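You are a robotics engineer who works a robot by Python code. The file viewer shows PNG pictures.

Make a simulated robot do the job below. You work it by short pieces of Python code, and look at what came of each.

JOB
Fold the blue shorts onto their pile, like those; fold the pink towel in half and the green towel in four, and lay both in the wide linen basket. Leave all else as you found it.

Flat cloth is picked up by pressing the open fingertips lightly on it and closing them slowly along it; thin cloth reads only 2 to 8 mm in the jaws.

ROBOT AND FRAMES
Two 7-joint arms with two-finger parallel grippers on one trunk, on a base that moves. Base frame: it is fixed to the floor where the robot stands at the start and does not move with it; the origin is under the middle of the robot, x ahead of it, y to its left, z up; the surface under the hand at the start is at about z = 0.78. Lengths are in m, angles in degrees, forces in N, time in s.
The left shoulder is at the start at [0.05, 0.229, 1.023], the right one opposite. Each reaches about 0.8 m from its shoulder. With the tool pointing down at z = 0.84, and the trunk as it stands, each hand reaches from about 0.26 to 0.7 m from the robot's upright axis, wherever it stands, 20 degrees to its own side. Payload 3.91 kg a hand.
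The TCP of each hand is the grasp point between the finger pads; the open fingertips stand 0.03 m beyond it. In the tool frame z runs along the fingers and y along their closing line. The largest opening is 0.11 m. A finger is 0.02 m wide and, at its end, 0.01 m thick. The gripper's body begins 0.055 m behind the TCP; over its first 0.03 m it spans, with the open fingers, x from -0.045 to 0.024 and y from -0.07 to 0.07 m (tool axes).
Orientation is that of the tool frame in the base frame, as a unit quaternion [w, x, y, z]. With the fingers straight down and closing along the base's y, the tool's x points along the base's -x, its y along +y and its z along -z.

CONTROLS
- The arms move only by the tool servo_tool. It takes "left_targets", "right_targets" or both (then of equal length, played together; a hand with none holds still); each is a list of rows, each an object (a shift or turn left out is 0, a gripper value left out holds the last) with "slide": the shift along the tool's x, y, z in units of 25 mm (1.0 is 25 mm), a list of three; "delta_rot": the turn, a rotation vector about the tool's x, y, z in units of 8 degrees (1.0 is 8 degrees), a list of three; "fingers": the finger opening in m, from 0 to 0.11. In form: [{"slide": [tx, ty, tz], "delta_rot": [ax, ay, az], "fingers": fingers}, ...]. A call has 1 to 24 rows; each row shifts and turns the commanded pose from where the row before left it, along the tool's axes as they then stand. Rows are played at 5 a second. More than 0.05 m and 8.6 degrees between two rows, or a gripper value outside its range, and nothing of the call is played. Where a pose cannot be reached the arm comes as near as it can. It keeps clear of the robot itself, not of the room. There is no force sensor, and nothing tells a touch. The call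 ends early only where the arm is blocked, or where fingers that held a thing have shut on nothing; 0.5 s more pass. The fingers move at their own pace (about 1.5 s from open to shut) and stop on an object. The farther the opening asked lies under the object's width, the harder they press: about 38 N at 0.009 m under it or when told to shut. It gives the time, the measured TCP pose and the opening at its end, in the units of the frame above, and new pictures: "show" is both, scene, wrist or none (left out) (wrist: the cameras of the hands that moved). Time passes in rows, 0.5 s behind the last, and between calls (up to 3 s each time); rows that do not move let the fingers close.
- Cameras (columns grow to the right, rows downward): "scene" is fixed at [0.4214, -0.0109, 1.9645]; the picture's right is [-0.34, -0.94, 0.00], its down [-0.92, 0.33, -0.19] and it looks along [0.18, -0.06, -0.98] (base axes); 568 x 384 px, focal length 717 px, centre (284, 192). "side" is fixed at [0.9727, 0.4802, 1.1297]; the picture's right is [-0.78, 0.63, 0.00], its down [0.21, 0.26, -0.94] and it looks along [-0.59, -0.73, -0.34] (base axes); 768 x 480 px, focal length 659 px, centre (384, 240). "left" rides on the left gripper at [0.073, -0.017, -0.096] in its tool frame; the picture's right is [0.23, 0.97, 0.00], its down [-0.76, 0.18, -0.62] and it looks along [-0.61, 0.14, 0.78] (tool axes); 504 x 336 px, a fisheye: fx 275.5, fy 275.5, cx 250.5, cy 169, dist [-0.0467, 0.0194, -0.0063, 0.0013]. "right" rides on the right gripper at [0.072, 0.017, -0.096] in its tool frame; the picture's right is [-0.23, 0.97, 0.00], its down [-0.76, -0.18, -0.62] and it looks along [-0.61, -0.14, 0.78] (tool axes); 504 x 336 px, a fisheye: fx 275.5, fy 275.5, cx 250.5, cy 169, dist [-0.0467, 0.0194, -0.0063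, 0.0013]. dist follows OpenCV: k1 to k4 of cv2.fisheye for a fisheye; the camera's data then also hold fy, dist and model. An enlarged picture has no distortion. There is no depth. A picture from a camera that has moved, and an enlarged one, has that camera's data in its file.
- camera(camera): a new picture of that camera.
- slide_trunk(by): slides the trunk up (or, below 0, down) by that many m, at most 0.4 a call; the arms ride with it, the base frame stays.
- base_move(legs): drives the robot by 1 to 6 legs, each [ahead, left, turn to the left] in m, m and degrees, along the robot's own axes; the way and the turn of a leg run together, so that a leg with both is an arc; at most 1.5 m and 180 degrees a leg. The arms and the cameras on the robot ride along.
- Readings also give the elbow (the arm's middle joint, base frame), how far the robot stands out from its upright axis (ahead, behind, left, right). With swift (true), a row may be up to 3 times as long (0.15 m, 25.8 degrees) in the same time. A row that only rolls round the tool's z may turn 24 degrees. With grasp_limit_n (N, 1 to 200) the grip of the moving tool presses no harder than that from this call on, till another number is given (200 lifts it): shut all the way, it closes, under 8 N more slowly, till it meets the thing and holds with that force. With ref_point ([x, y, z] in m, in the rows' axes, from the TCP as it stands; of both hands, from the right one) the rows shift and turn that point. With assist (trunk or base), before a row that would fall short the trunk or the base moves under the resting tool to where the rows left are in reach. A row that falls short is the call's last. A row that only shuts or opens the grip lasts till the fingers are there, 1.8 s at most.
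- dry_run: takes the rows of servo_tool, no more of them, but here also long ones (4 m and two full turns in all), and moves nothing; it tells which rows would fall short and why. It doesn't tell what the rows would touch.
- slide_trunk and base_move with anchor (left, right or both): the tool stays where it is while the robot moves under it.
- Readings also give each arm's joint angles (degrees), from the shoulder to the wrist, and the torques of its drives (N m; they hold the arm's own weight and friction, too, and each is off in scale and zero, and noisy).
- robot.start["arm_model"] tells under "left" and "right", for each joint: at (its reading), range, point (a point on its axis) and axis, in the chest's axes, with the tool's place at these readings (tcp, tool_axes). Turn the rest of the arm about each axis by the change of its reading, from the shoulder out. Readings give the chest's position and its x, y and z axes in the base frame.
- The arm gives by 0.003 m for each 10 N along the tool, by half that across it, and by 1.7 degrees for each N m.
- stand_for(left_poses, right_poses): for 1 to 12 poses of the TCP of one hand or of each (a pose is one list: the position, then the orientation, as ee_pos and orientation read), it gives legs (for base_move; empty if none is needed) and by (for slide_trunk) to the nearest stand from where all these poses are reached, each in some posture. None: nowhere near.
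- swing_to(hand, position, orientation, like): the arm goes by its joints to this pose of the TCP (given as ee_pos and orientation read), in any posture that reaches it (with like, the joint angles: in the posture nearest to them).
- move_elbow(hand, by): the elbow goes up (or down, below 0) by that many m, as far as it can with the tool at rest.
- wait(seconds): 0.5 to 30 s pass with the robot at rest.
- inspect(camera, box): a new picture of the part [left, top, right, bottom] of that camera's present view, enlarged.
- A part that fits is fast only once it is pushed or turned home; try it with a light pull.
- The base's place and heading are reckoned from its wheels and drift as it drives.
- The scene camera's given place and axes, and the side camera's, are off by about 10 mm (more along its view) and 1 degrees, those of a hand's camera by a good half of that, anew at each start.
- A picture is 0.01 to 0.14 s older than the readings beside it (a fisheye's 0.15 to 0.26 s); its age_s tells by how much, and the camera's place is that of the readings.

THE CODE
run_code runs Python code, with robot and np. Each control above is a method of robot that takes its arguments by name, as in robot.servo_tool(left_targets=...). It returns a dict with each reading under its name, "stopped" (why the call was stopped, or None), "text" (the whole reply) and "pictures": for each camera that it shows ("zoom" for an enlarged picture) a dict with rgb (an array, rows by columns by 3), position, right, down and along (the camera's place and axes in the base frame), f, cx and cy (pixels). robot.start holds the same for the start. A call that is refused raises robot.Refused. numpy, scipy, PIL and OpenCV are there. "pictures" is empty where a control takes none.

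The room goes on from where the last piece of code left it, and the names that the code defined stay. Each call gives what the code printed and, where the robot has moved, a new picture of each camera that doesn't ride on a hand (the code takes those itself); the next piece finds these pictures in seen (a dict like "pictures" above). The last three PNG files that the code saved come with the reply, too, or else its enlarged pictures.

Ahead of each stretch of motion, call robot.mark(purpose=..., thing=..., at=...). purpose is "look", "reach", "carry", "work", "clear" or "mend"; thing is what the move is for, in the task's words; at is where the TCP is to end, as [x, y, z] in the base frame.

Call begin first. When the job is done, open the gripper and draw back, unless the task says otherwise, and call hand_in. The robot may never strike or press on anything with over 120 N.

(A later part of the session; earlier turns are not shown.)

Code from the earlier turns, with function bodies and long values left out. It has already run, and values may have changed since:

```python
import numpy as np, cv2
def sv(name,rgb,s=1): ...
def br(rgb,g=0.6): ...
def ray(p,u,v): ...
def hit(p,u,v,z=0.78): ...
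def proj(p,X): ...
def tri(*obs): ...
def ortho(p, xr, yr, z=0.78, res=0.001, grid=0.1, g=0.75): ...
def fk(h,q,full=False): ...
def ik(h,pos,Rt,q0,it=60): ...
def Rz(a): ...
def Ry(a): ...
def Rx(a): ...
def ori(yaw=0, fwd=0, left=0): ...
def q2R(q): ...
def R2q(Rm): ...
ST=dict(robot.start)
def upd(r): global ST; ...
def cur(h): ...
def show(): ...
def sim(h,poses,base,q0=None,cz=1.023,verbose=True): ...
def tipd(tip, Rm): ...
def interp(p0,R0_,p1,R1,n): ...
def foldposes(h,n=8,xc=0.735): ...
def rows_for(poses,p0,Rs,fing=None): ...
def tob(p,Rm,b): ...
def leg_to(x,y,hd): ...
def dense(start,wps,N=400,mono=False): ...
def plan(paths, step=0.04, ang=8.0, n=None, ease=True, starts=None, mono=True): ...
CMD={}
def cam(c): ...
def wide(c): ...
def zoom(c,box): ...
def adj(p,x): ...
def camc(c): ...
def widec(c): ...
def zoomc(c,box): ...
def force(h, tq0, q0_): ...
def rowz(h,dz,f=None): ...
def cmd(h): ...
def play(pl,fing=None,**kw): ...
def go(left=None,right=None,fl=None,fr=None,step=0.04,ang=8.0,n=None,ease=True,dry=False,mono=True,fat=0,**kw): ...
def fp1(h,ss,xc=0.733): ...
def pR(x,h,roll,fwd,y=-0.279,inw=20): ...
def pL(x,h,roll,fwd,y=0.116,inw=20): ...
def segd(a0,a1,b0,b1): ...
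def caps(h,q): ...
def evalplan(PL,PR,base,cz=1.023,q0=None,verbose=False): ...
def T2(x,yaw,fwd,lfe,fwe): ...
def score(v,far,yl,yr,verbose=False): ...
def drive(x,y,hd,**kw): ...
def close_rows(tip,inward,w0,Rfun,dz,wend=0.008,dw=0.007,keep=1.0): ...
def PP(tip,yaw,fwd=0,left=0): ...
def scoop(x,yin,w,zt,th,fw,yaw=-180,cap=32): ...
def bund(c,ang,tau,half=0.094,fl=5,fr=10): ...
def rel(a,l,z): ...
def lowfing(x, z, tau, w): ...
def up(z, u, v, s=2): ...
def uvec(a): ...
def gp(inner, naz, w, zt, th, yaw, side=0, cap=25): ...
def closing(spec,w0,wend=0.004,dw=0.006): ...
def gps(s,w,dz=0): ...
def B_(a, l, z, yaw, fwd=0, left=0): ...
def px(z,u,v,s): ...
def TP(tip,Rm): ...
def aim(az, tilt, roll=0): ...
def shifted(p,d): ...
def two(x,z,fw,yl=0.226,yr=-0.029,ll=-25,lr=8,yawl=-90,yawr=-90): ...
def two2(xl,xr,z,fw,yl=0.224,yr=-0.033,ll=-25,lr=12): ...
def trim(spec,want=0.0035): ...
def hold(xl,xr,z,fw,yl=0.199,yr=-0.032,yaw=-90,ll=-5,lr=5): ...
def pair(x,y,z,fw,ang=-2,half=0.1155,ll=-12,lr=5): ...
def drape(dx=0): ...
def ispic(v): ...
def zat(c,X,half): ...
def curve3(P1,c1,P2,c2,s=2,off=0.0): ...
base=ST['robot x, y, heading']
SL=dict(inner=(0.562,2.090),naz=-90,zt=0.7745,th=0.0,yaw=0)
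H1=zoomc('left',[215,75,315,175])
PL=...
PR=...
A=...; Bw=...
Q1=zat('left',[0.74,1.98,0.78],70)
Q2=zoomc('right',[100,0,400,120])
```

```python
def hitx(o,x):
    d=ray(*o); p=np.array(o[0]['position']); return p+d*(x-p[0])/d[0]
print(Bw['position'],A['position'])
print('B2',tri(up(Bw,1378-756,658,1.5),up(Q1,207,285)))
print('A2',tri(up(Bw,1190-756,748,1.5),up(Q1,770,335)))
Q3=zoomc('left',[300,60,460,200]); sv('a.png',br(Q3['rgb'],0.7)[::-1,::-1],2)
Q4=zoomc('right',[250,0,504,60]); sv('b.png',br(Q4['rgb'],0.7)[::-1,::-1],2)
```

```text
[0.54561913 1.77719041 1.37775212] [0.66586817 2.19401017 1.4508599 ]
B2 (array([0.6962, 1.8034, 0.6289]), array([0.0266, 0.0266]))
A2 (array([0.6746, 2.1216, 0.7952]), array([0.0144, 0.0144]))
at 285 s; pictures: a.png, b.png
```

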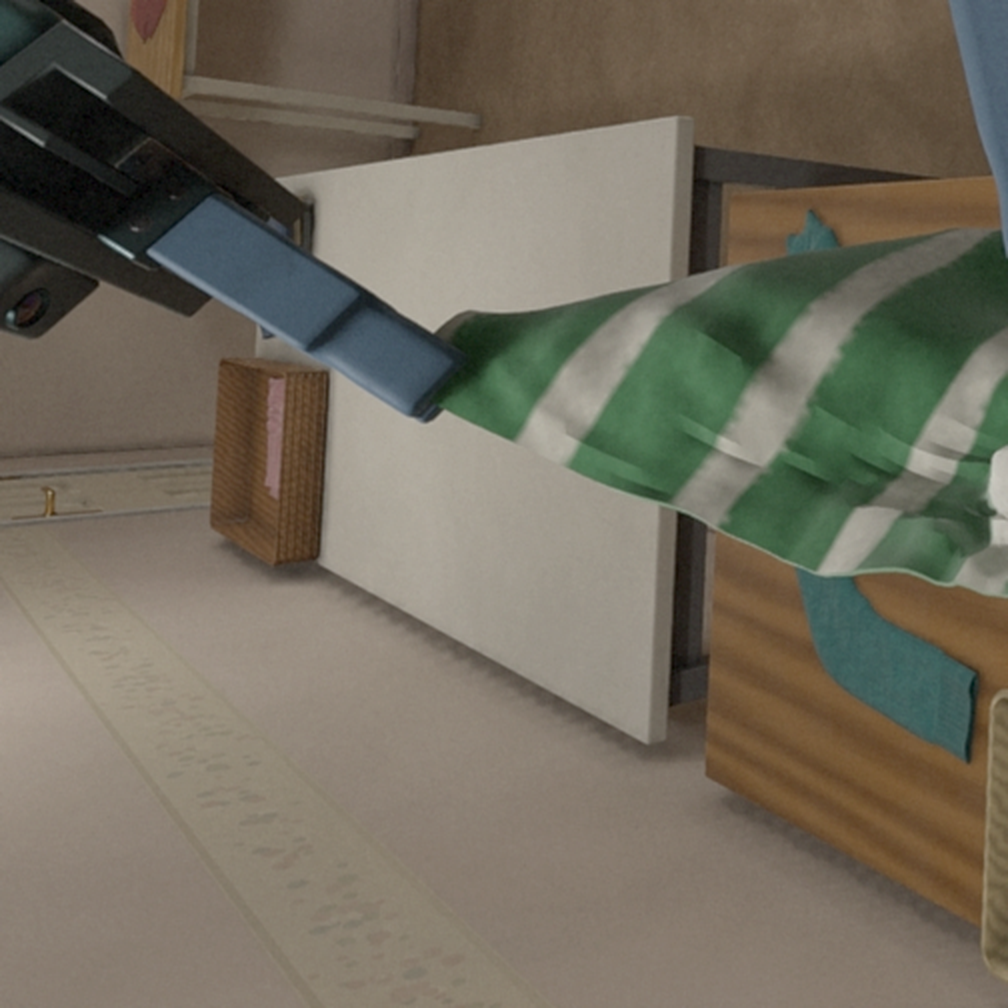

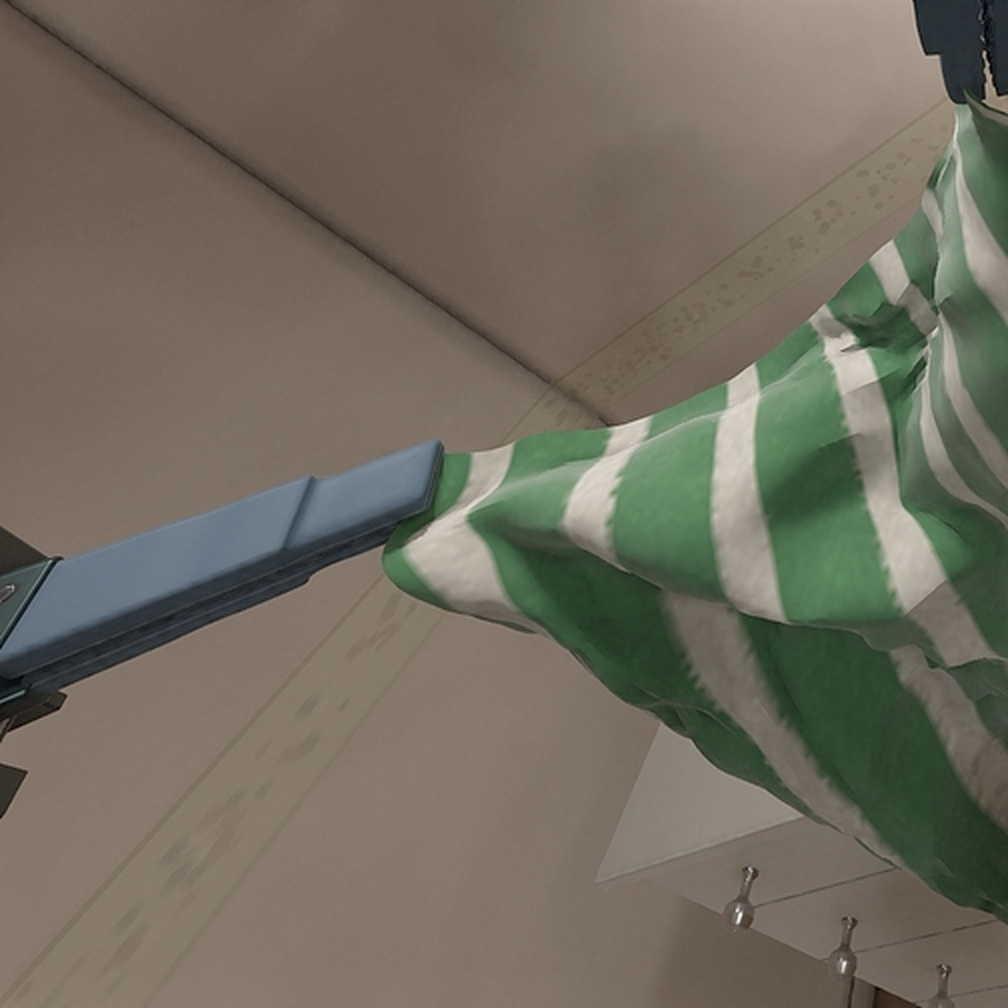

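```python
Bw=widec('right'); Q5=zoomc('right',[0,0,504,40]); sv('a.png',br(Q5['rgb'],0.7)[::-1,::-1],2)
sv('b.png',br(Bw['rgb'],0.7)[::-1,::-1][252:,100:],3.5)
print(tri(up(Q3,672,503),up(Q4,893,241)),tri(up(Q3,727,527),up(Q4,870,260)))
print(tri(up(Q3,818,573),up(Q4,826,303)),tri(up(Q3,853,570),up(Q4,807,323)))
```

```text
(array([0.7062, 1.9019, 1.2986]), array([0.0071, 0.0071])) (array([0.7112, 1.9204, 1.2941]), array([0.0066, 0.0066]))
(array([0.7171, 1.9549, 1.2884]), array([0.0091, 0.0091])) (array([0.7148, 1.9667, 1.287 ]), array([0.0092, 0.0092]))
at 285 s; pictures: a.png, b.png
```

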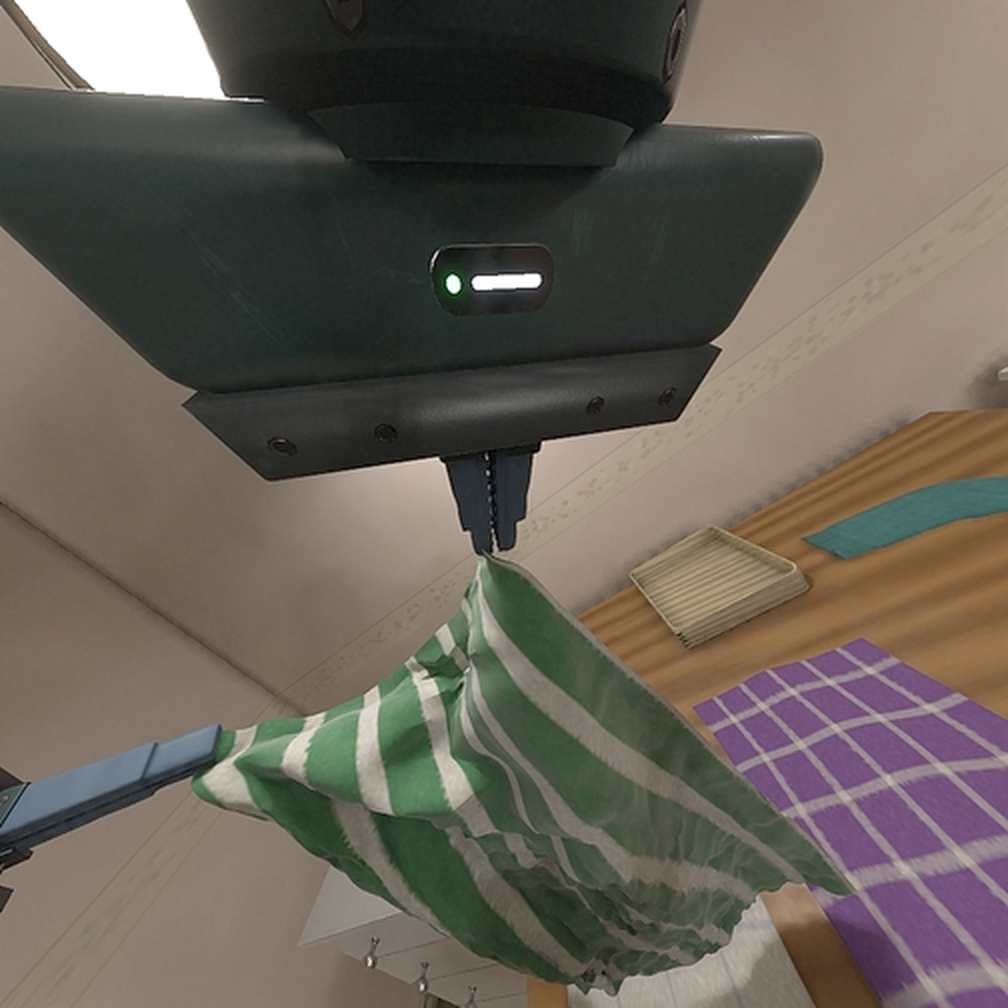

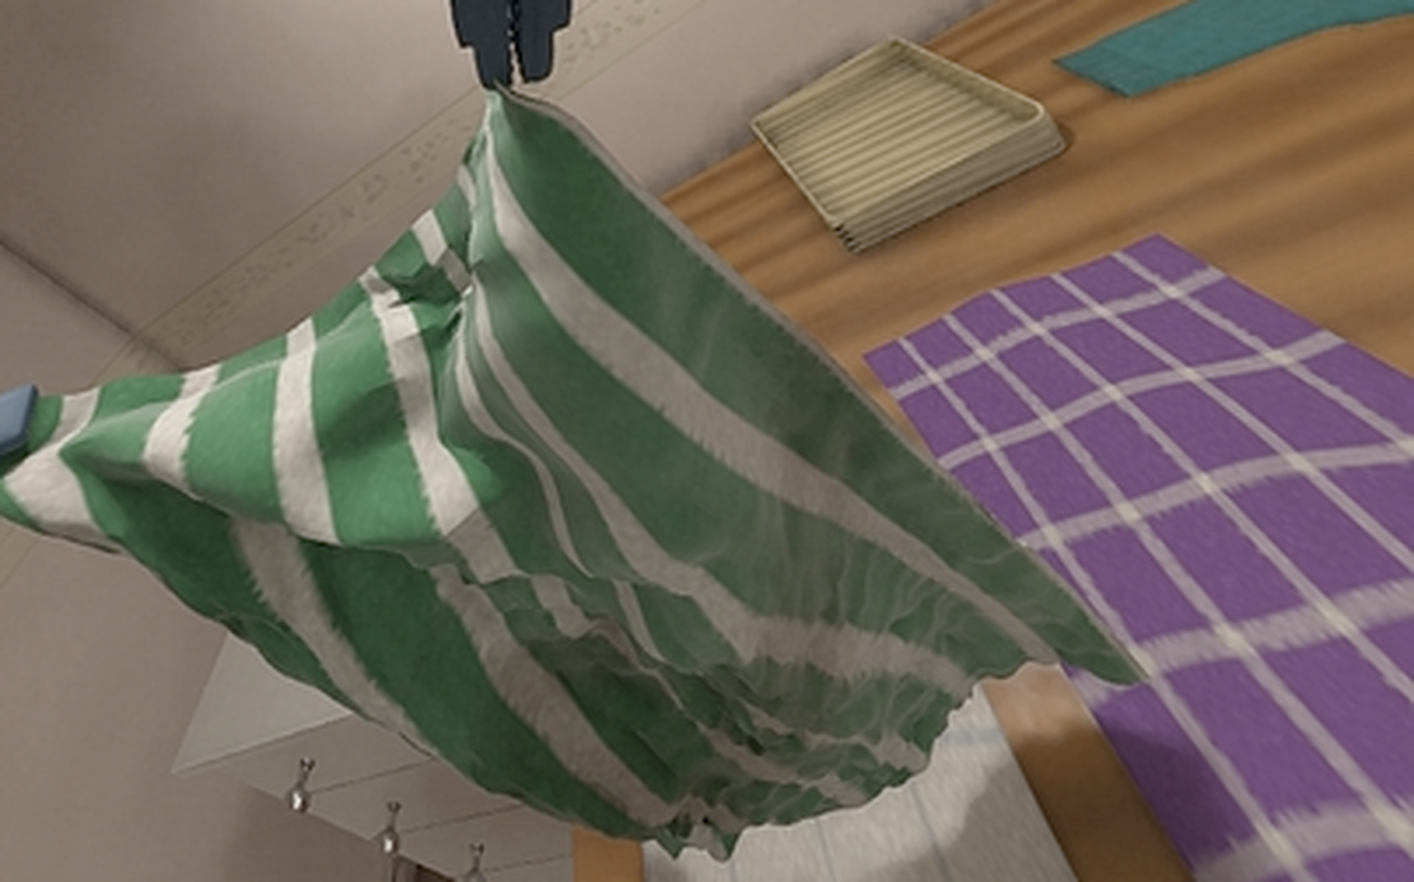

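```python
print('B2 at x',[hitx(up(Q5,855,895),x).round(3) for x in(0.64,0.66,0.68)])
for nm,uv in [('near-left',(678,117)),('far-left',(650,742)),('edge pt',(285,178)),('wood far-right',(707,775)),('wood near-right',(730,190))]: print(nm,hit(*up(Q3,*uv),z=0.78).round(3))
def ends(x,z,fw,lean,yc=0.0,half=0.157,hd=0,xr=None):
    out=[]
    for sg,yaw,xx in((1,-180,x),(-1,0,x if xr is None else xr)):
        out.append(TP(np.array([xx,yc,z])+Rz(hd)@np.array([0,sg*half,0]),Rz(hd)@ori(yaw,fw,-sg*lean)))
    return out
for bx in(0.04,0.08,0.11):
    W=[ends(0.69,1.33,45,30),ends(0.69,1.28,42,30),ends(0.56,1.16,25,35),ends(0.44,1.04,10,38),ends(0.56,0.91,12,38),ends(0.68,0.79,15,38)]
    print(bx,evalplan([w[0] for w in W],[w[1] for w in W],[bx,0,0],cz=1.098,verbose=bx==0.08))
```

```text
B2 at x [array([0.64 , 1.778, 0.936]), array([0.66 , 1.779, 0.842]), array([0.68 , 1.779, 0.748])]
near-left [0.405 0.84  0.78 ]
far-left [1.157 0.813 0.78 ]
edge pt [ 0.337 -0.875  0.78 ]
wood far-right [1.164 0.946 0.78 ]
wood near-right [0.504 0.965 0.78 ]
0.04 (np.float64(0.003), np.float64(0.246), np.float64(0.199), 2)
left [0.67  0.17  1.348] [ 119.   30.  -65.   60.   92.  -82. -143.] 0.0 0.0
right [ 0.67  -0.17   1.348] [ 125.   32.  -78.   60.  -78.   77. -144.] 0.0 0.0
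left [0.671 0.171 1.299] [ 114.   34.  -65.   68.   93.  -81. -140.] 0.0 0.0
right [ 0.671 -0.171  1.299] [ 120.   36.  -78.   68.  -79.   75. -141.] 0.0 0.0
left [0.548 0.174 1.182] [ 101.   54.  -62.  103.  107.  -82. -124.] 0.0 0.0
right [ 0.548 -0.174  1.182] [ 111.   56.  -75.  103.  -68.   76. -127.] 0.0 0.0
left [0.435 0.175 1.063] [  86.   72.  -61.  128.  117.  -73. -121.] 0.0 0.0
right [ 0.435 -0.175  1.063] [  99.   74.  -76.  128.  -61.   69. -124.] 0.0 0.0
left [0.554 0.175 0.933] [  71.   60.  -69.  108.  102.  -61. -139.] 0.0 0.0
right [ 0.554 -0.175  0.933] [  82.   62.  -83.  107.  -73.   56. -141.] 0.0 0.0
left [0.673 0.175 0.813] [  62.   40.  -68.   71.  100.  -57. -163.] 0.0 0.0
right [ 0.673 -0.175  0.813] [  68.   41.  -79.   71.  -72.   52. -164.] 0.0 0.0
0.08 (np.float64(0.0), np.float64(0.246), np.float64(0.164), 8)
0.11 (np.float64(0.0), np.float64(0.246), np.float64(0.139), 10)
at 285 s; pictures: none, as the robot has not moved
```

```python
def endsB(a,z,fw,lean,half=0.155,l=0):
    bx,by,bh=ST['robot x, y, heading']; c=np.array([bx,by,0])+Rz(bh)@np.array([a,l,0])
    return ends(c[0],z,fw,lean,yc=c[1],half=half,hd=bh)
l,r=endsB(0.585,1.355,47,30)
if go([l],[r],dry=True):
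    robot.mark(purpose='carry',thing='green towel',at=[0.65,0.07,1.37])
    go([l],[r],step=0.015)
    bx,by,bh=ST['robot x, y, heading']
    leg1=leg_to(0.03,0.62,bh)
    d=Rz(-bh)[:2,:2]@np.array([0.085-0.03,0.09-0.62]); print(leg1,d)
    r=upd(robot.base_move(legs=[leg1,[float(d[0]),float(d[1]),0]])); CMD.clear(); print(r['stopped']); show()
```

```text
4 rows: every row is in reach
left 7 rows; off [ 0.1 -0.7 -0.3] mm 0.2 deg; w 0.003
right 7 rows; off [0.  0.  0.5] mm 0.2 deg; w 0.0018
[-0.06800471883273469, -1.3468141513276732, 0.0] [ 0.07622554 -0.52736578]
None
left [0.571  0.1464 1.3714] z [ 0.64 -0.52 -0.56] x [0.71 0.11 0.7 ] w 0.003 q [123.0, 31.8, -66.5, 63.3, 93.6, -82.7, -140.4] tq [11.22, -1.38, 3.81, -0.61, -0.11, 0.94, 0.05]
right [ 0.5307 -0.1869  1.3722] z [ 0.75  0.36 -0.56] x [-0.66  0.28 -0.7 ] w 0.0018 q [132.7, 33.5, -85.4, 63.9, -72.9, 73.9, -140.8] tq [13.64, -3.06, 6.06, -2.59, -0.14, -0.79, 0.1]
base [-0.0113, 0.044, -7.1] chest [-0.0096, 0.0425, 1.0977] out [0.6, 0.3, 0.44, 0.44] t 304.4 stopped None
at 305 s; pictures: scene, side
```

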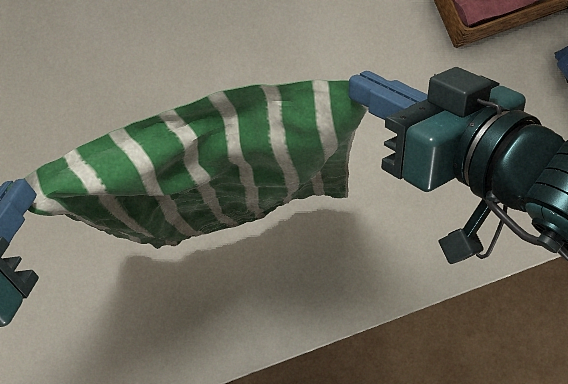

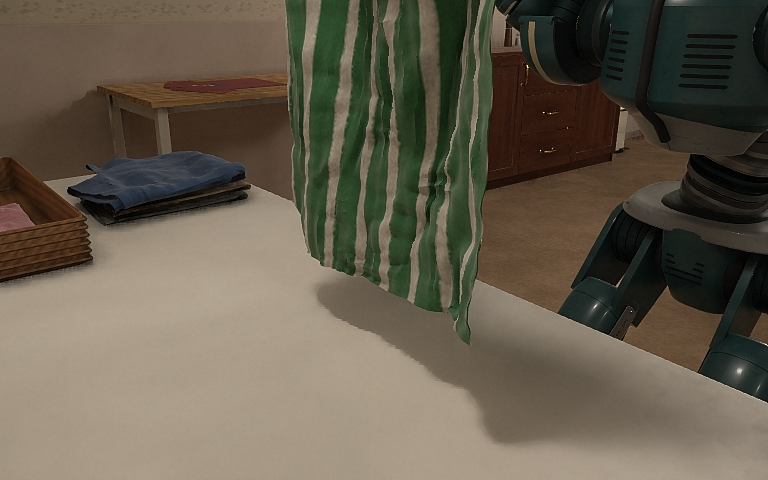

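```python
robot_scene=cam('scene')
S1=zoom('scene',[0,140,100,240]); S2=zoom('scene',[310,40,410,140])
sv('a.png',np.hstack([cv2.resize(br(S1['rgb'],0.8),(700,700)) if S1['rgb'].shape[0]==S1['rgb'].shape[1] else br(S1['rgb'],0.8),cv2.resize(br(S2['rgb'],0.8),(700,700)) if S2['rgb'].shape[0]==S2['rgb'].shape[1] else br(S2['rgb'],0.8)]),1.3)
print(S1['rgb'].shape,robot_scene['position'])
S3=zoom('scene',[20,60,380,290]); sv('b.png',br(S3['rgb'],0.8),2.2); print(S3['rgb'].shape)
D1=zoom('side',[250,150,550,400]); sv('c.png',br(D1['rgb'],0.8),1.5); print(D1['rgb'].shape)
for h in('left','right'):
    p,Rm=cur(h); print(h,(p+0.028*Rm[:,2]).round(4))
```

```text
(384, 568, 3) [ 0.4214 -0.0109  1.9645]
(384, 568, 3)
(480, 768, 3)
left [0.5889 0.1317 1.3557]
right [ 0.5516 -0.1768  1.3565]
at 305 s; pictures: a.png, b.png, c.png
```

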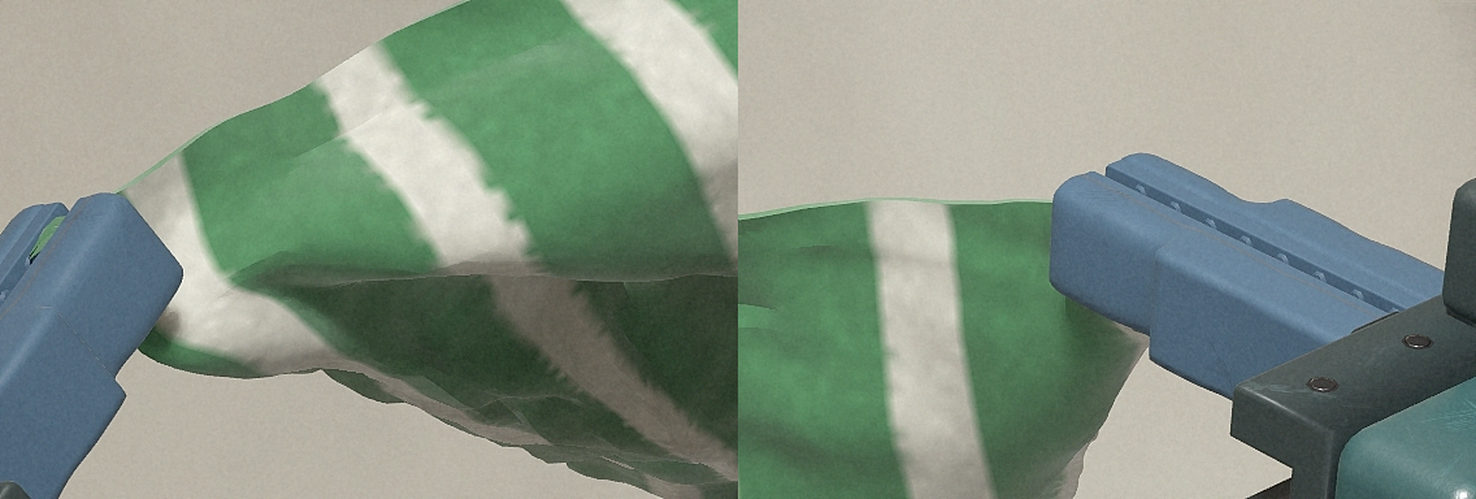

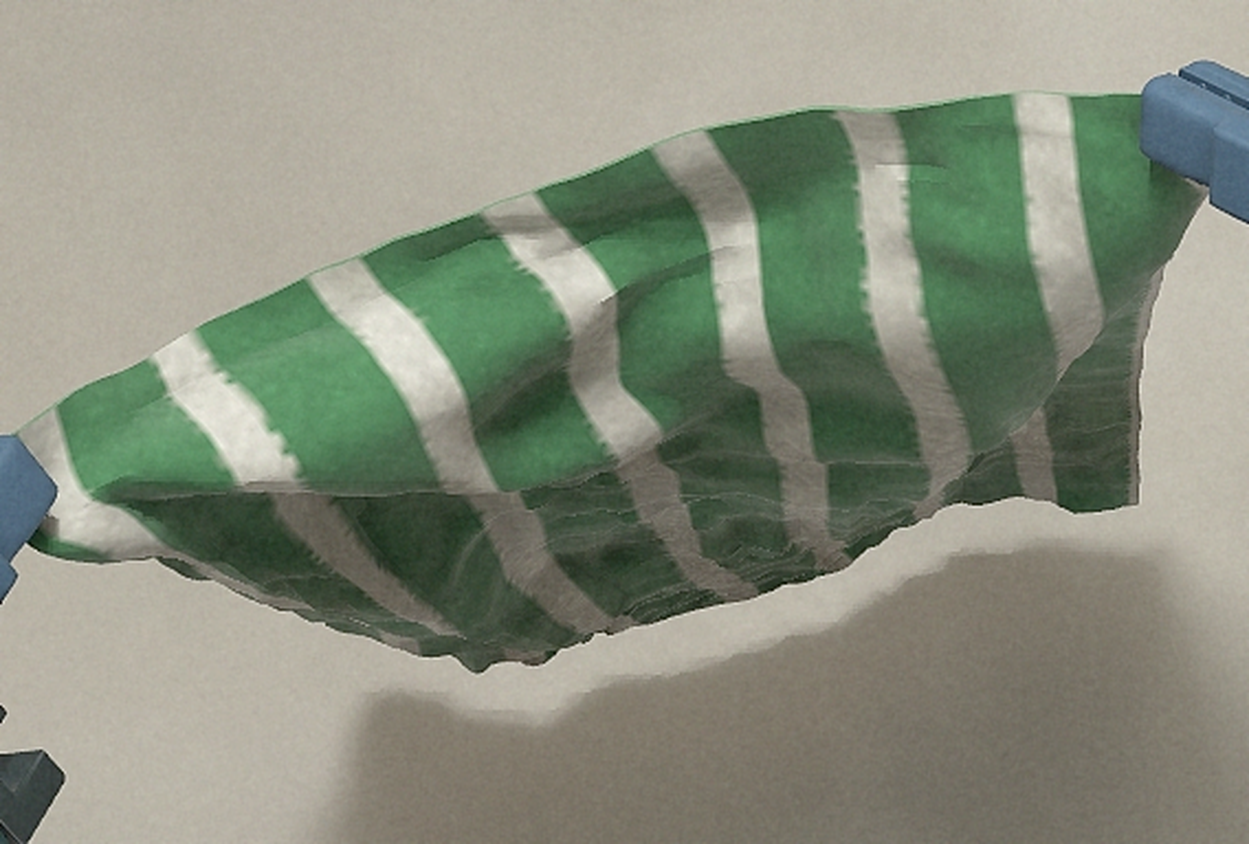

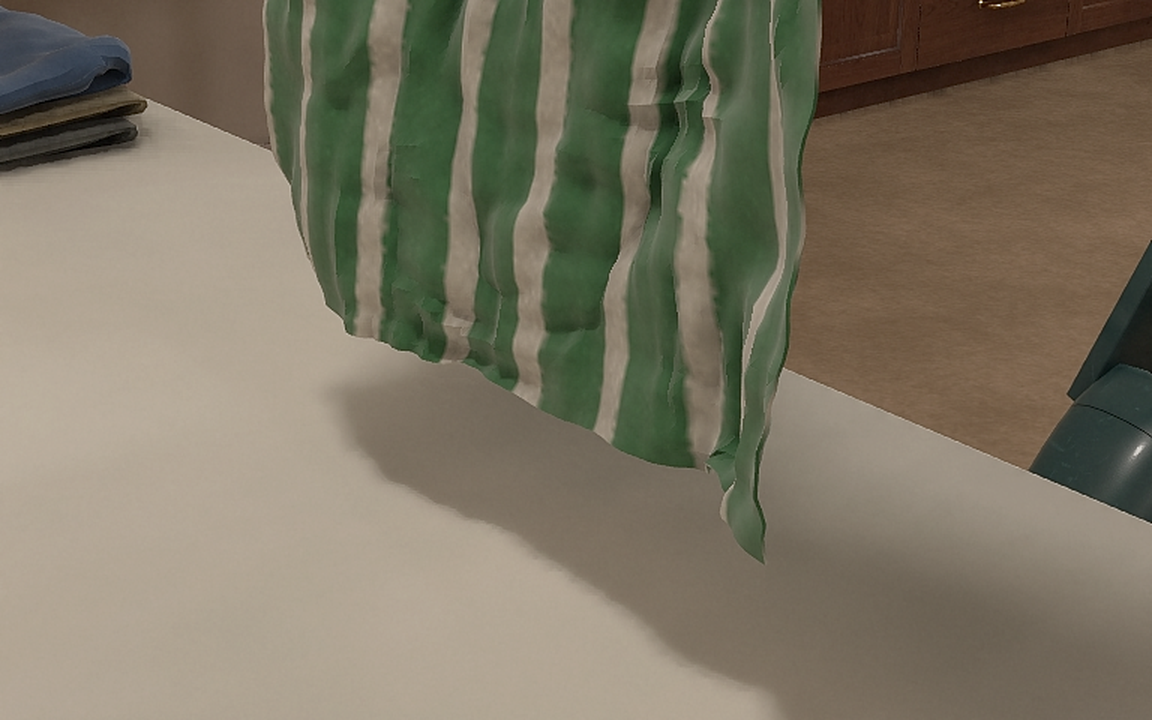

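```python
pl_,Rl=cur('left'); pr_,Rr=cur('right')
Tl=pl_+0.028*Rl[:,2]+0.009*Rl[:,0]; Tr=pr_+0.028*Rr[:,2]-0.009*Rr[:,0]
Cl=hit(*px(S1,74,205,1.3),z=Tl[2]); Cr=hit(*px(S2,1103-738,170,1.3),z=Tr[2])
print(Tl,Tr,Cl,Cr,np.linalg.norm(Tl-Tr),np.linalg.norm(Cl-Cr))
ang=np.degrees(np.arctan2(*(Tl-Tr)[1::-1])-np.arctan2(*(Cl-Cr)[1::-1])); tt=(Tl+Tr)/2-Rz(ang)@((Cl+Cr)/2); tt[2]=0
print(ang,tt)
XF=[ang,tt]
def xf(p):
    q=dict(p); Rm=Rz(XF[0]); q['position']=Rm@np.array(p['position'])+XF[1]
    for k in('right','down','along'): q[k]=Rm@np.array(p[k])
    return q
sc=xf(robot_scene)
e1,e2=hit(sc,228,383),hit(sc,567,254); print('edge',e1,e2,np.degrees(np.arctan2(*(e1-e2)[1::-1]))-90)
b=np.array(ST['robot x, y, heading']); print('edge in robot axes',Rz(-b[2])@(e1-[b[0],b[1],0]),Rz(-b[2])@(e2-[b[0],b[1],0]))
print('A2',tri(px(xf(S3),478,672,2.2),px(xf(D1),765,563,1.5)))
print('B2',tri(px(xf(S3),1138,503,2.2),px(xf(D1),326,305,1.5)))
top=[(20,432),(57,405),(148,360),(193,329),(307,276),(360,256),(482,212),(535,191),(652,147),(705,130),(835,112),(893,111),(1014,93),(1069,96),(1143,95)]
print(np.round([Rz(-b[2])@(hit(*px(xf(S3),u,v,2.2),z=1.345)-[b[0],b[1],0]) for u,v in top],3))
```

```text
[0.59527864 0.13276202 1.36193675] [ 0.55752749 -0.17934611  1.36280721] [0.61851355 0.16427849 1.36193675] [ 0.60895142 -0.14847945  1.36280721] 0.3143841501910777 0.31290529464528943
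-5.145536948760993 [-0.03556461  0.02388341  0.        ]
edge [0.34656047 0.09092417 0.78      ] [ 0.29973902 -0.5026449   0.78      ] -4.510221618203673
edge in robot axes [0.34931647 0.09079644 0.78      ] [ 0.37622007 -0.50400831  0.78      ]
A2 (array([0.5805, 0.1018, 0.8565]), array([0.0029, 0.0029]))
B2 (array([ 0.521 , -0.1965,  0.8422]), array([0.0111, 0.0111]))
[[ 0.596  0.158  1.345]
 [ 0.6    0.147  1.345]
 [ 0.605  0.122  1.345]
 [ 0.609  0.109  1.345]
 [ 0.614  0.077  1.345]
 [ 0.615  0.063  1.345]
 [ 0.617  0.03   1.345]
 [ 0.618  0.015  1.345]
 [ 0.62  -0.017  1.345]
 [ 0.62  -0.032  1.345]
 [ 0.615 -0.066  1.345]
 [ 0.61  -0.08   1.345]
 [ 0.605 -0.112  1.345]
 [ 0.6   -0.125  1.345]
 [ 0.595 -0.144  1.345]]
at 305 s; pictures: none, as the robot has not moved
```

```python
robot.mark(purpose='work',thing='green towel',at=[0.42,0.0,1.06])
r=upd(robot.base_move(legs=[[0.085,-0.0,2.6]])); CMD.clear(); print(r['stopped'],ST['robot x, y, heading'])
W=[endsB(0.618,1.315,44,30),endsB(0.605,1.268,40,31),endsB(0.48,1.15,24,35),endsB(0.35,1.04,10,38)]
PL=[w[0] for w in W];PR=[w[1] for w in W]
print(evalplan(PL,PR,ST['robot x, y, heading'],cz=1.098))
if go(PL,PR,dry=True):
    go(PL,PR,step=0.025,mono=False); show()
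    S3=zoom('scene',[60,60,420,340]); sv('a.png',br(S3['rgb'],0.8),2.2)
    D1=zoom('side',[200,100,650,450]); sv('b.png',br(D1['rgb'],0.8),1.5)
```

```text
None [0.0762, 0.0312, -4.3]
(np.float64(0.0), np.float64(0.242), np.float64(0.155), 14)
13 rows: every row is in reach
left 20 rows; off [ 0.   0.4 -0.1] mm 0.1 deg; w 0.003
right 20 rows; off [-0.6 -0.4 -0.2] mm 0.2 deg; w 0.0018
left [0.4334 0.1786 1.0631] z [ 0.12 -0.62 -0.77] x [ 0.99 -0.02  0.16] w 0.003 q [89.6, 72.6, -64.1, 129.7, 117.1, -71.5, -120.2] tq [7.13, -0.46, 4.46, -1.62, 0.12, 0.53, 0.07]
right [ 0.4068 -0.168   1.063 ] z [ 0.21  0.6  -0.77] x [-0.98  0.13 -0.16] w 0.0018 q [112.6, 76.1, -89.4, 129.9, -58.0, 66.3, -124.8] tq [8.28, -3.87, 6.92, -2.63, 0.15, -0.52, 0.13]
base [0.0766, 0.0312, -4.3] chest [0.0751, 0.0345, 1.0968] out [0.43, 0.3, 0.58, 0.59] t 312.1 stopped None
at 313 s; pictures: scene, side, a.png, b.png
```

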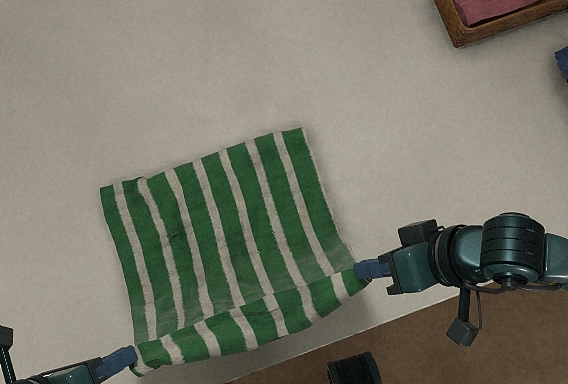

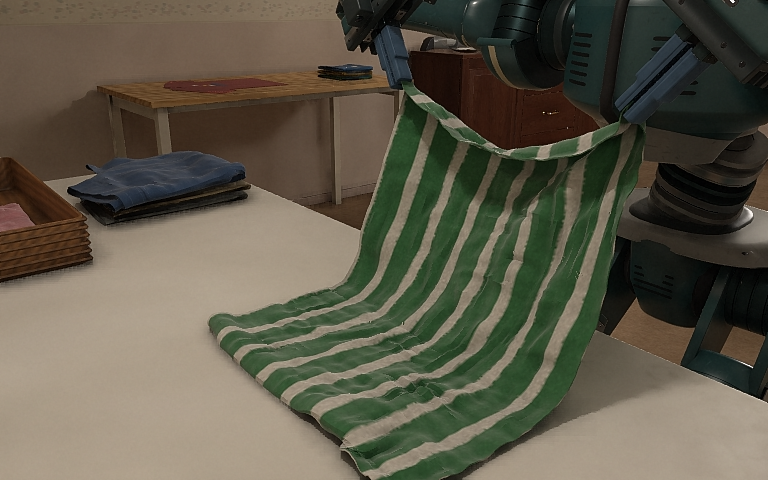

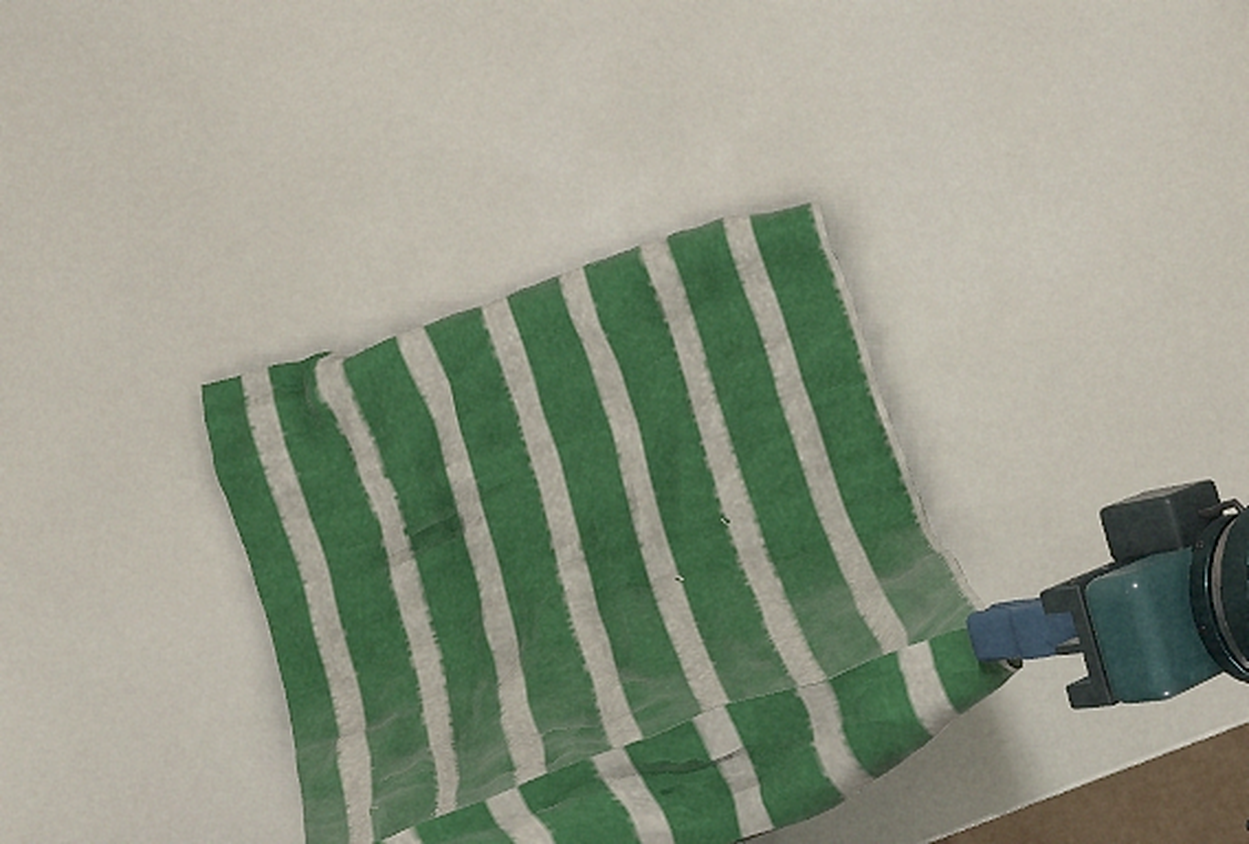

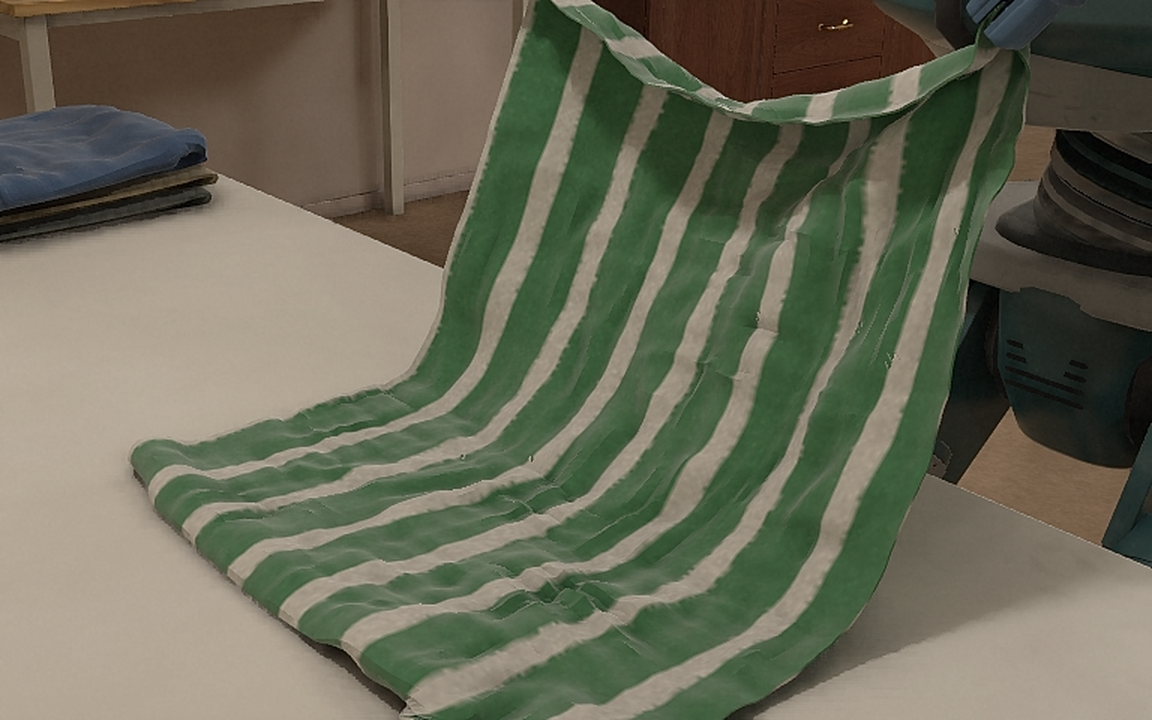

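```python
D2=zoom('side',[190,290,330,400]); sv('a.png',br(D2['rgb'],0.65),1.5)
D3=zoom('side',[280,380,440,480]); sv('b.png',br(D3['rgb'],0.65),1.5)
A=widec('left');Bw=widec('right')
sv('c.png',np.hstack([br(A['rgb'],0.7)[::-1,::-1],br(Bw['rgb'],0.7)[::-1,::-1]]),1.5)
b=np.array(ST['robot x, y, heading'])
def loc(X):
    b=np.array(ST['robot x, y, heading']); return (Rz(-b[2])@(np.array(X)-[b[0],b[1],0])).round(4)
for uv in[(203,385),(330,353),(570,270),(818,204)]: print(loc(hit(*px(xf(S3),*uv,2.2),z=0.788)))
```

```text
[0.6393 0.173  0.788 ]
[0.6318 0.1013 0.788 ]
[ 0.6298 -0.0398  0.788 ]
[ 0.6168 -0.1837  0.788 ]
at 313 s; pictures: a.png, b.png, c.png
```

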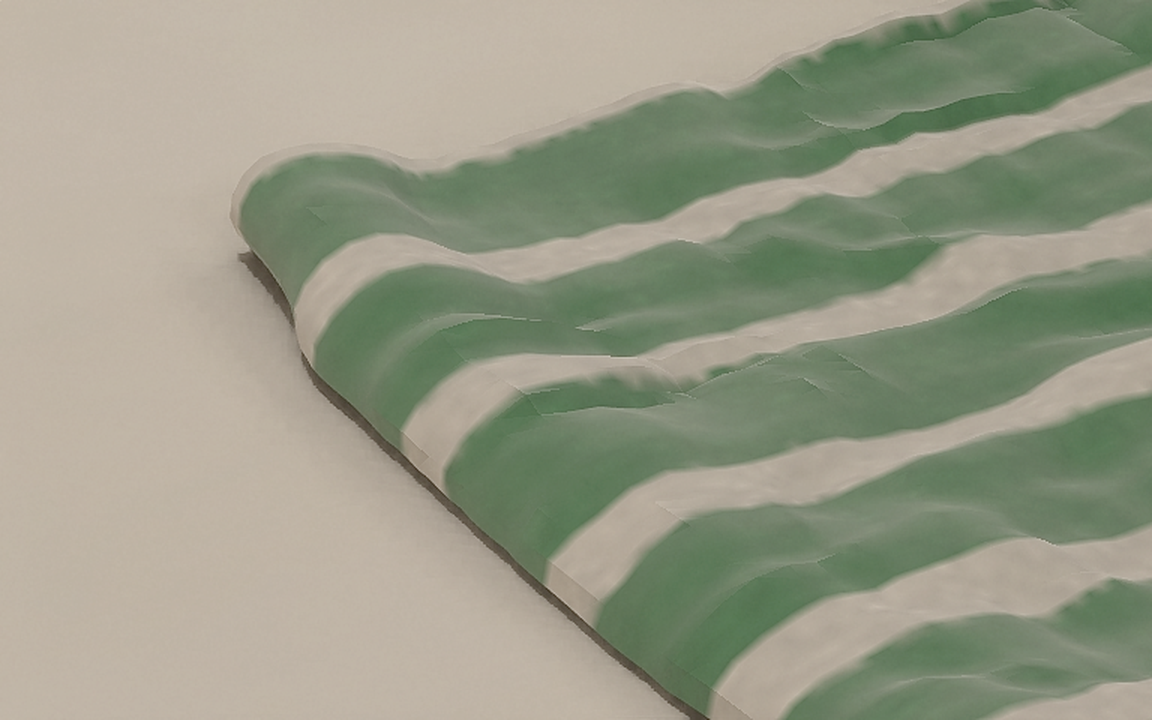

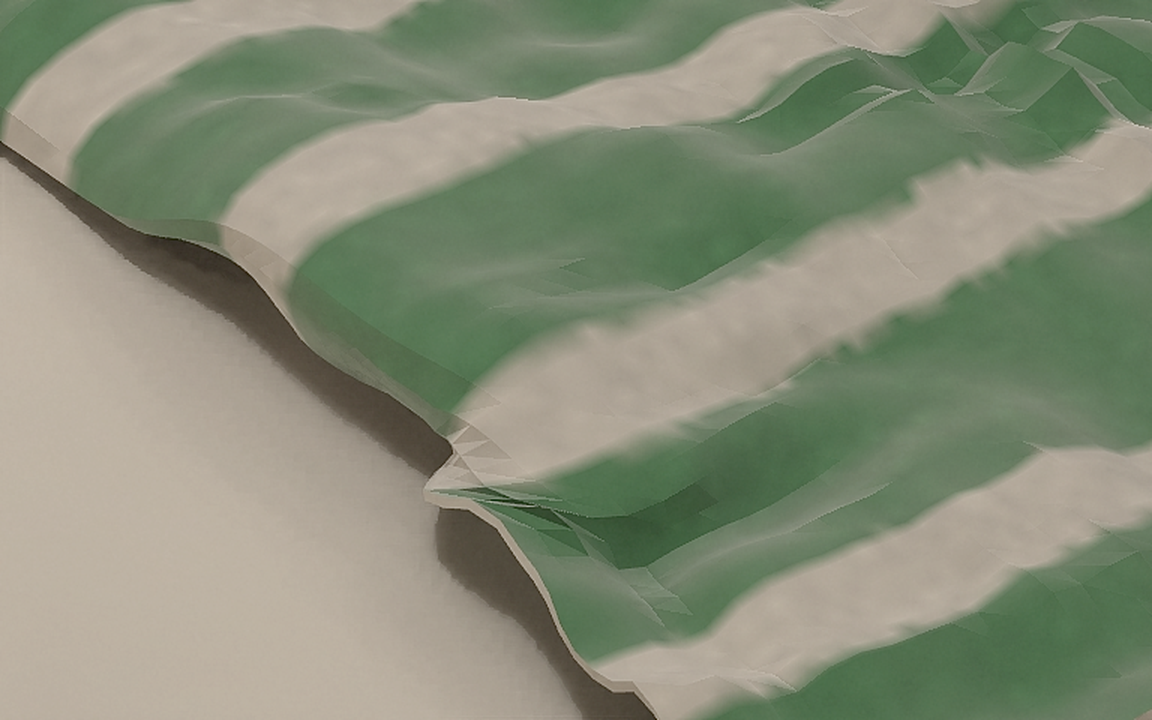

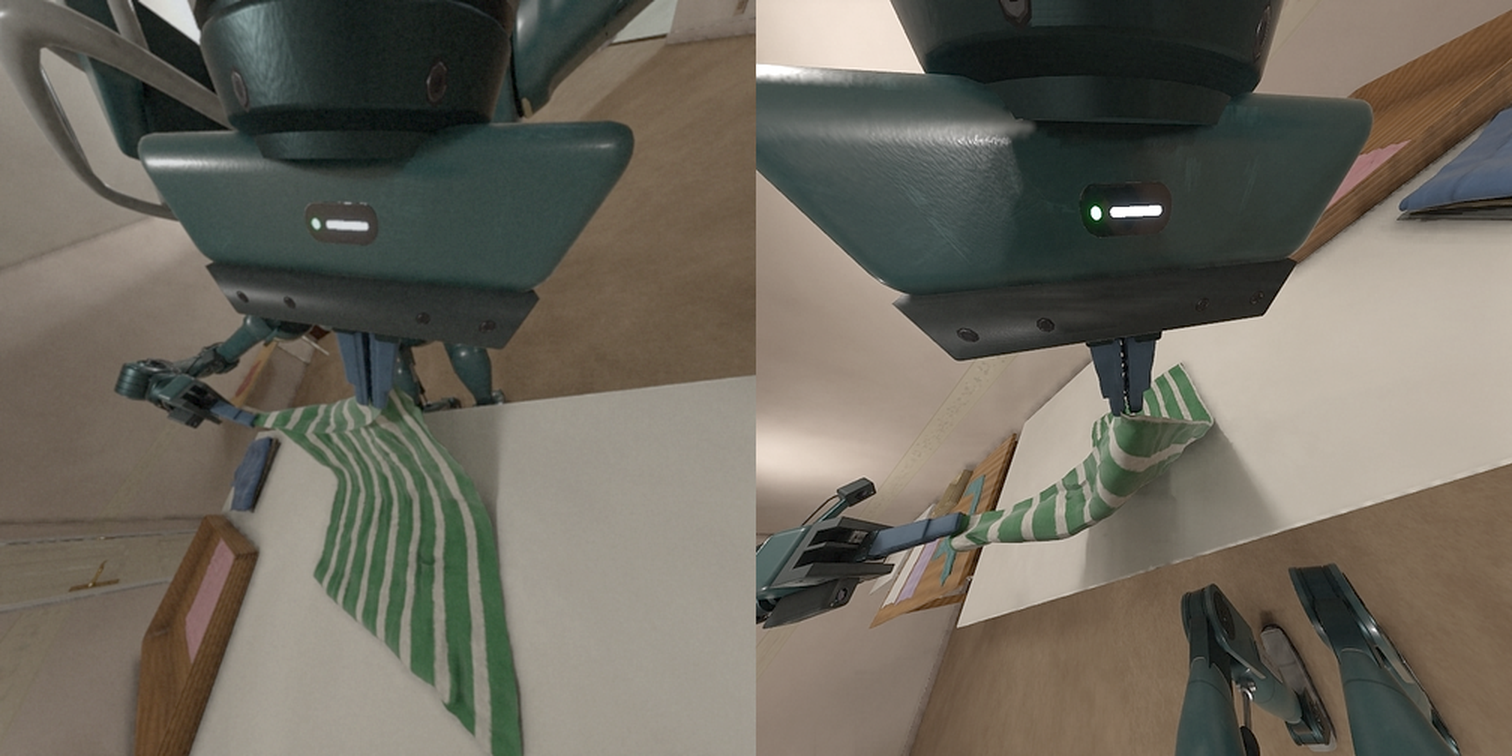

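```python
def glob(a,l,z):
    b=np.array(ST['robot x, y, heading']); return np.array([b[0],b[1],0])+Rz(b[2])@np.array([a,l,z])
E1=zat('right',glob(0.60,-0.184,0.788),22); sv('a.png',br(E1['rgb'],0.65)[::-1,::-1],2)
D2=zoom('side',[200,300,260,345]); sv('b.png',br(D2['rgb'],0.6),1.3)
S4=zoom('scene',[260,110,340,170]); sv('c.png',br(S4['rgb'],0.7),1.6)
```

```text
at 313 s; pictures: a.png, b.png, c.png
```

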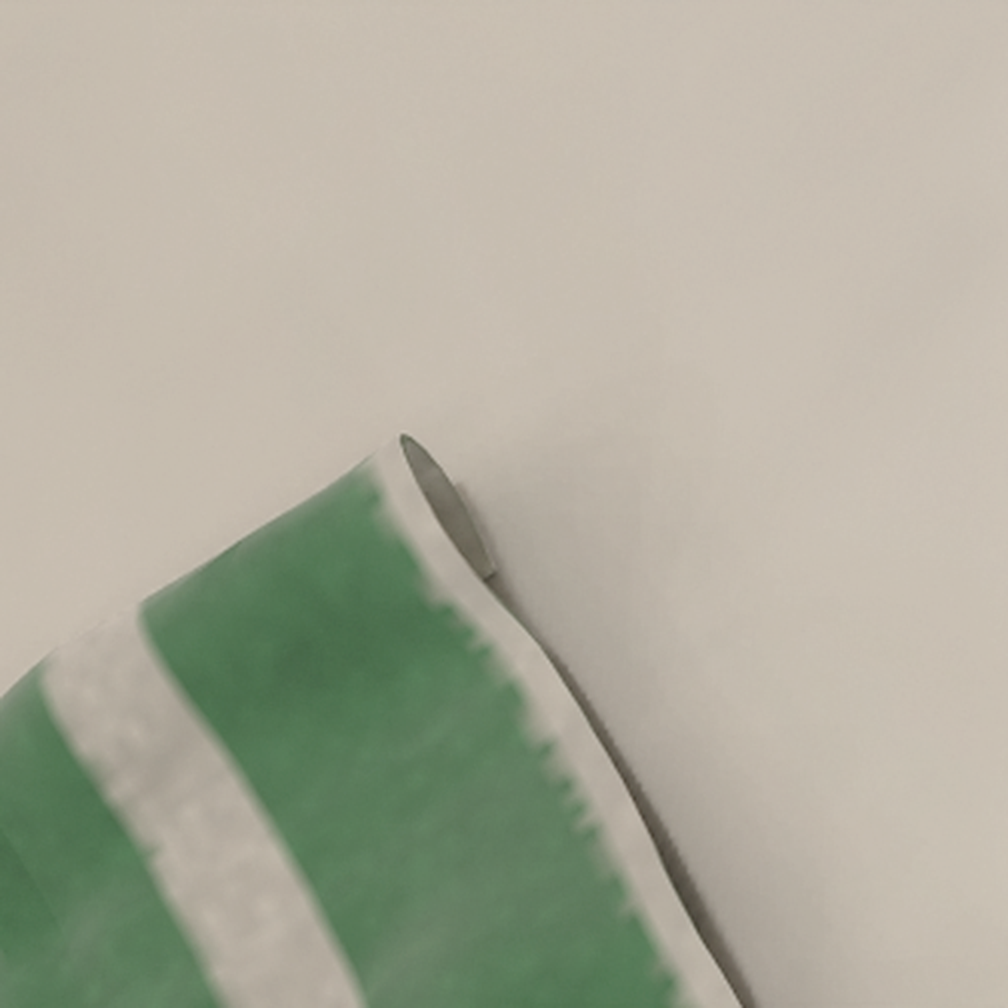

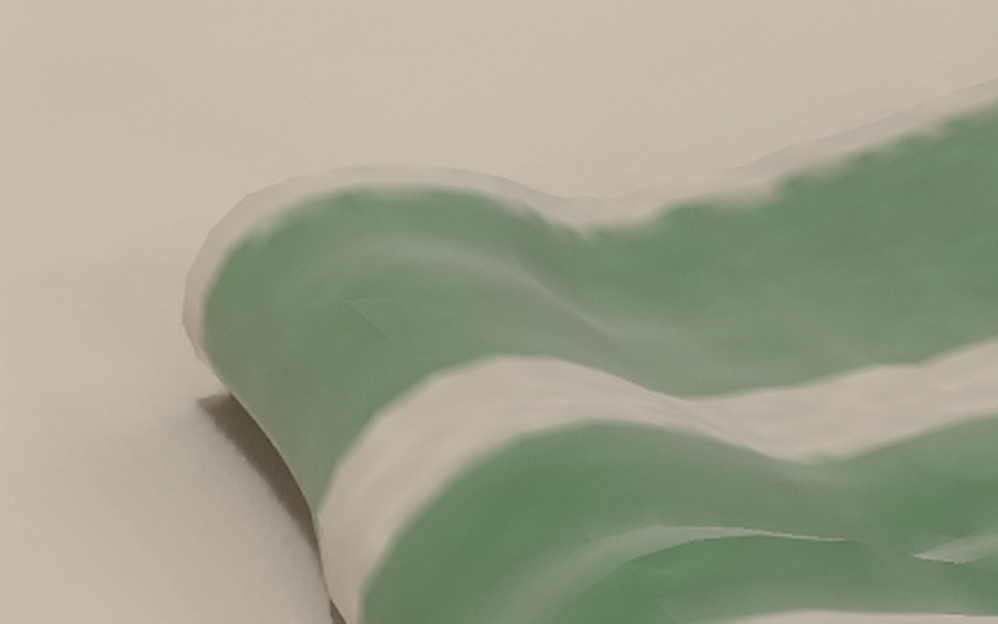

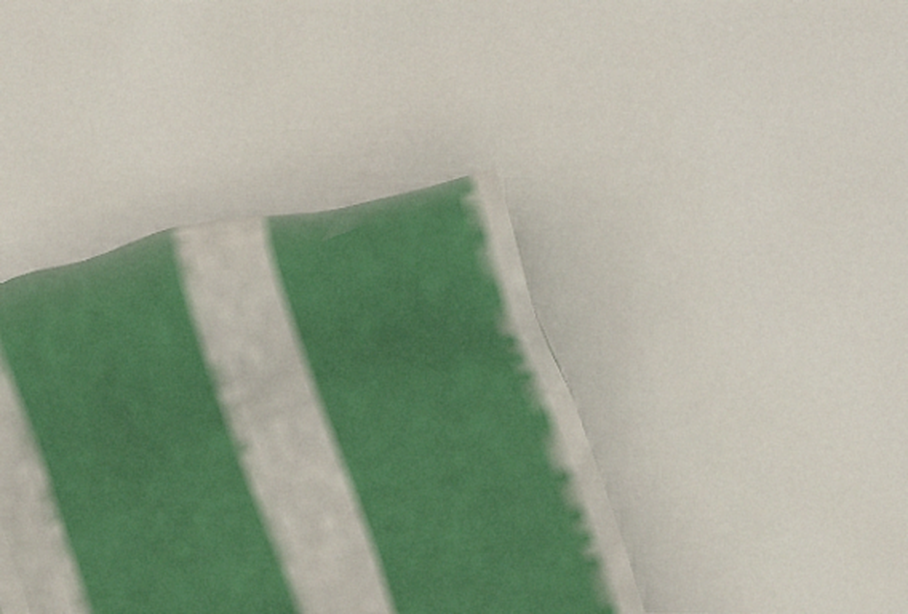

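```python
l,r=endsB(0.315,1.068,8,38)
print(evalplan([l],[r],ST['robot x, y, heading'],cz=1.098))
if go([l],[r],dry=True):
    go([l],[r],step=0.012); show()
    S3=zoom('scene',[60,80,420,360]); sv('a.png',br(S3['rgb'],0.8),2.2)
    D1=zoom('side',[220,250,560,480]); sv('b.png',br(D1['rgb'],0.7),1.6)
```

```text
(np.float64(0.0), np.float64(0.286), np.float64(0.129), 11)
3 rows: every row is in reach
left 6 rows; off [-0.1  0.1  0.1] mm 0.3 deg; w 0.003
right 6 rows; off [-0.8 -0.2  0. ] mm 0.4 deg; w 0.0018
left [0.3998 0.1809 1.0915] z [ 0.09 -0.62 -0.78] x [ 0.99 -0.03  0.13] w 0.003 q [95.5, 73.9, -62.3, 132.2, 124.0, -75.2, -115.8] tq [6.56, -0.64, 4.13, -2.16, 0.04, 0.72, 0.12]
right [ 0.373  -0.1652  1.0914] z [ 0.18  0.6  -0.78] x [-0.98  0.12 -0.13] w 0.0018 q [116.6, 77.8, -85.2, 132.6, -52.2, 71.0, -120.6] tq [7.23, -3.67, 6.29, -3.0, 0.26, -0.48, 0.11]
base [0.0766, 0.0312, -4.3] chest [0.0751, 0.0344, 1.0975] out [0.4, 0.3, 0.59, 0.59] t 314.4 stopped None
at 315 s; pictures: scene, side, a.png, b.png
```

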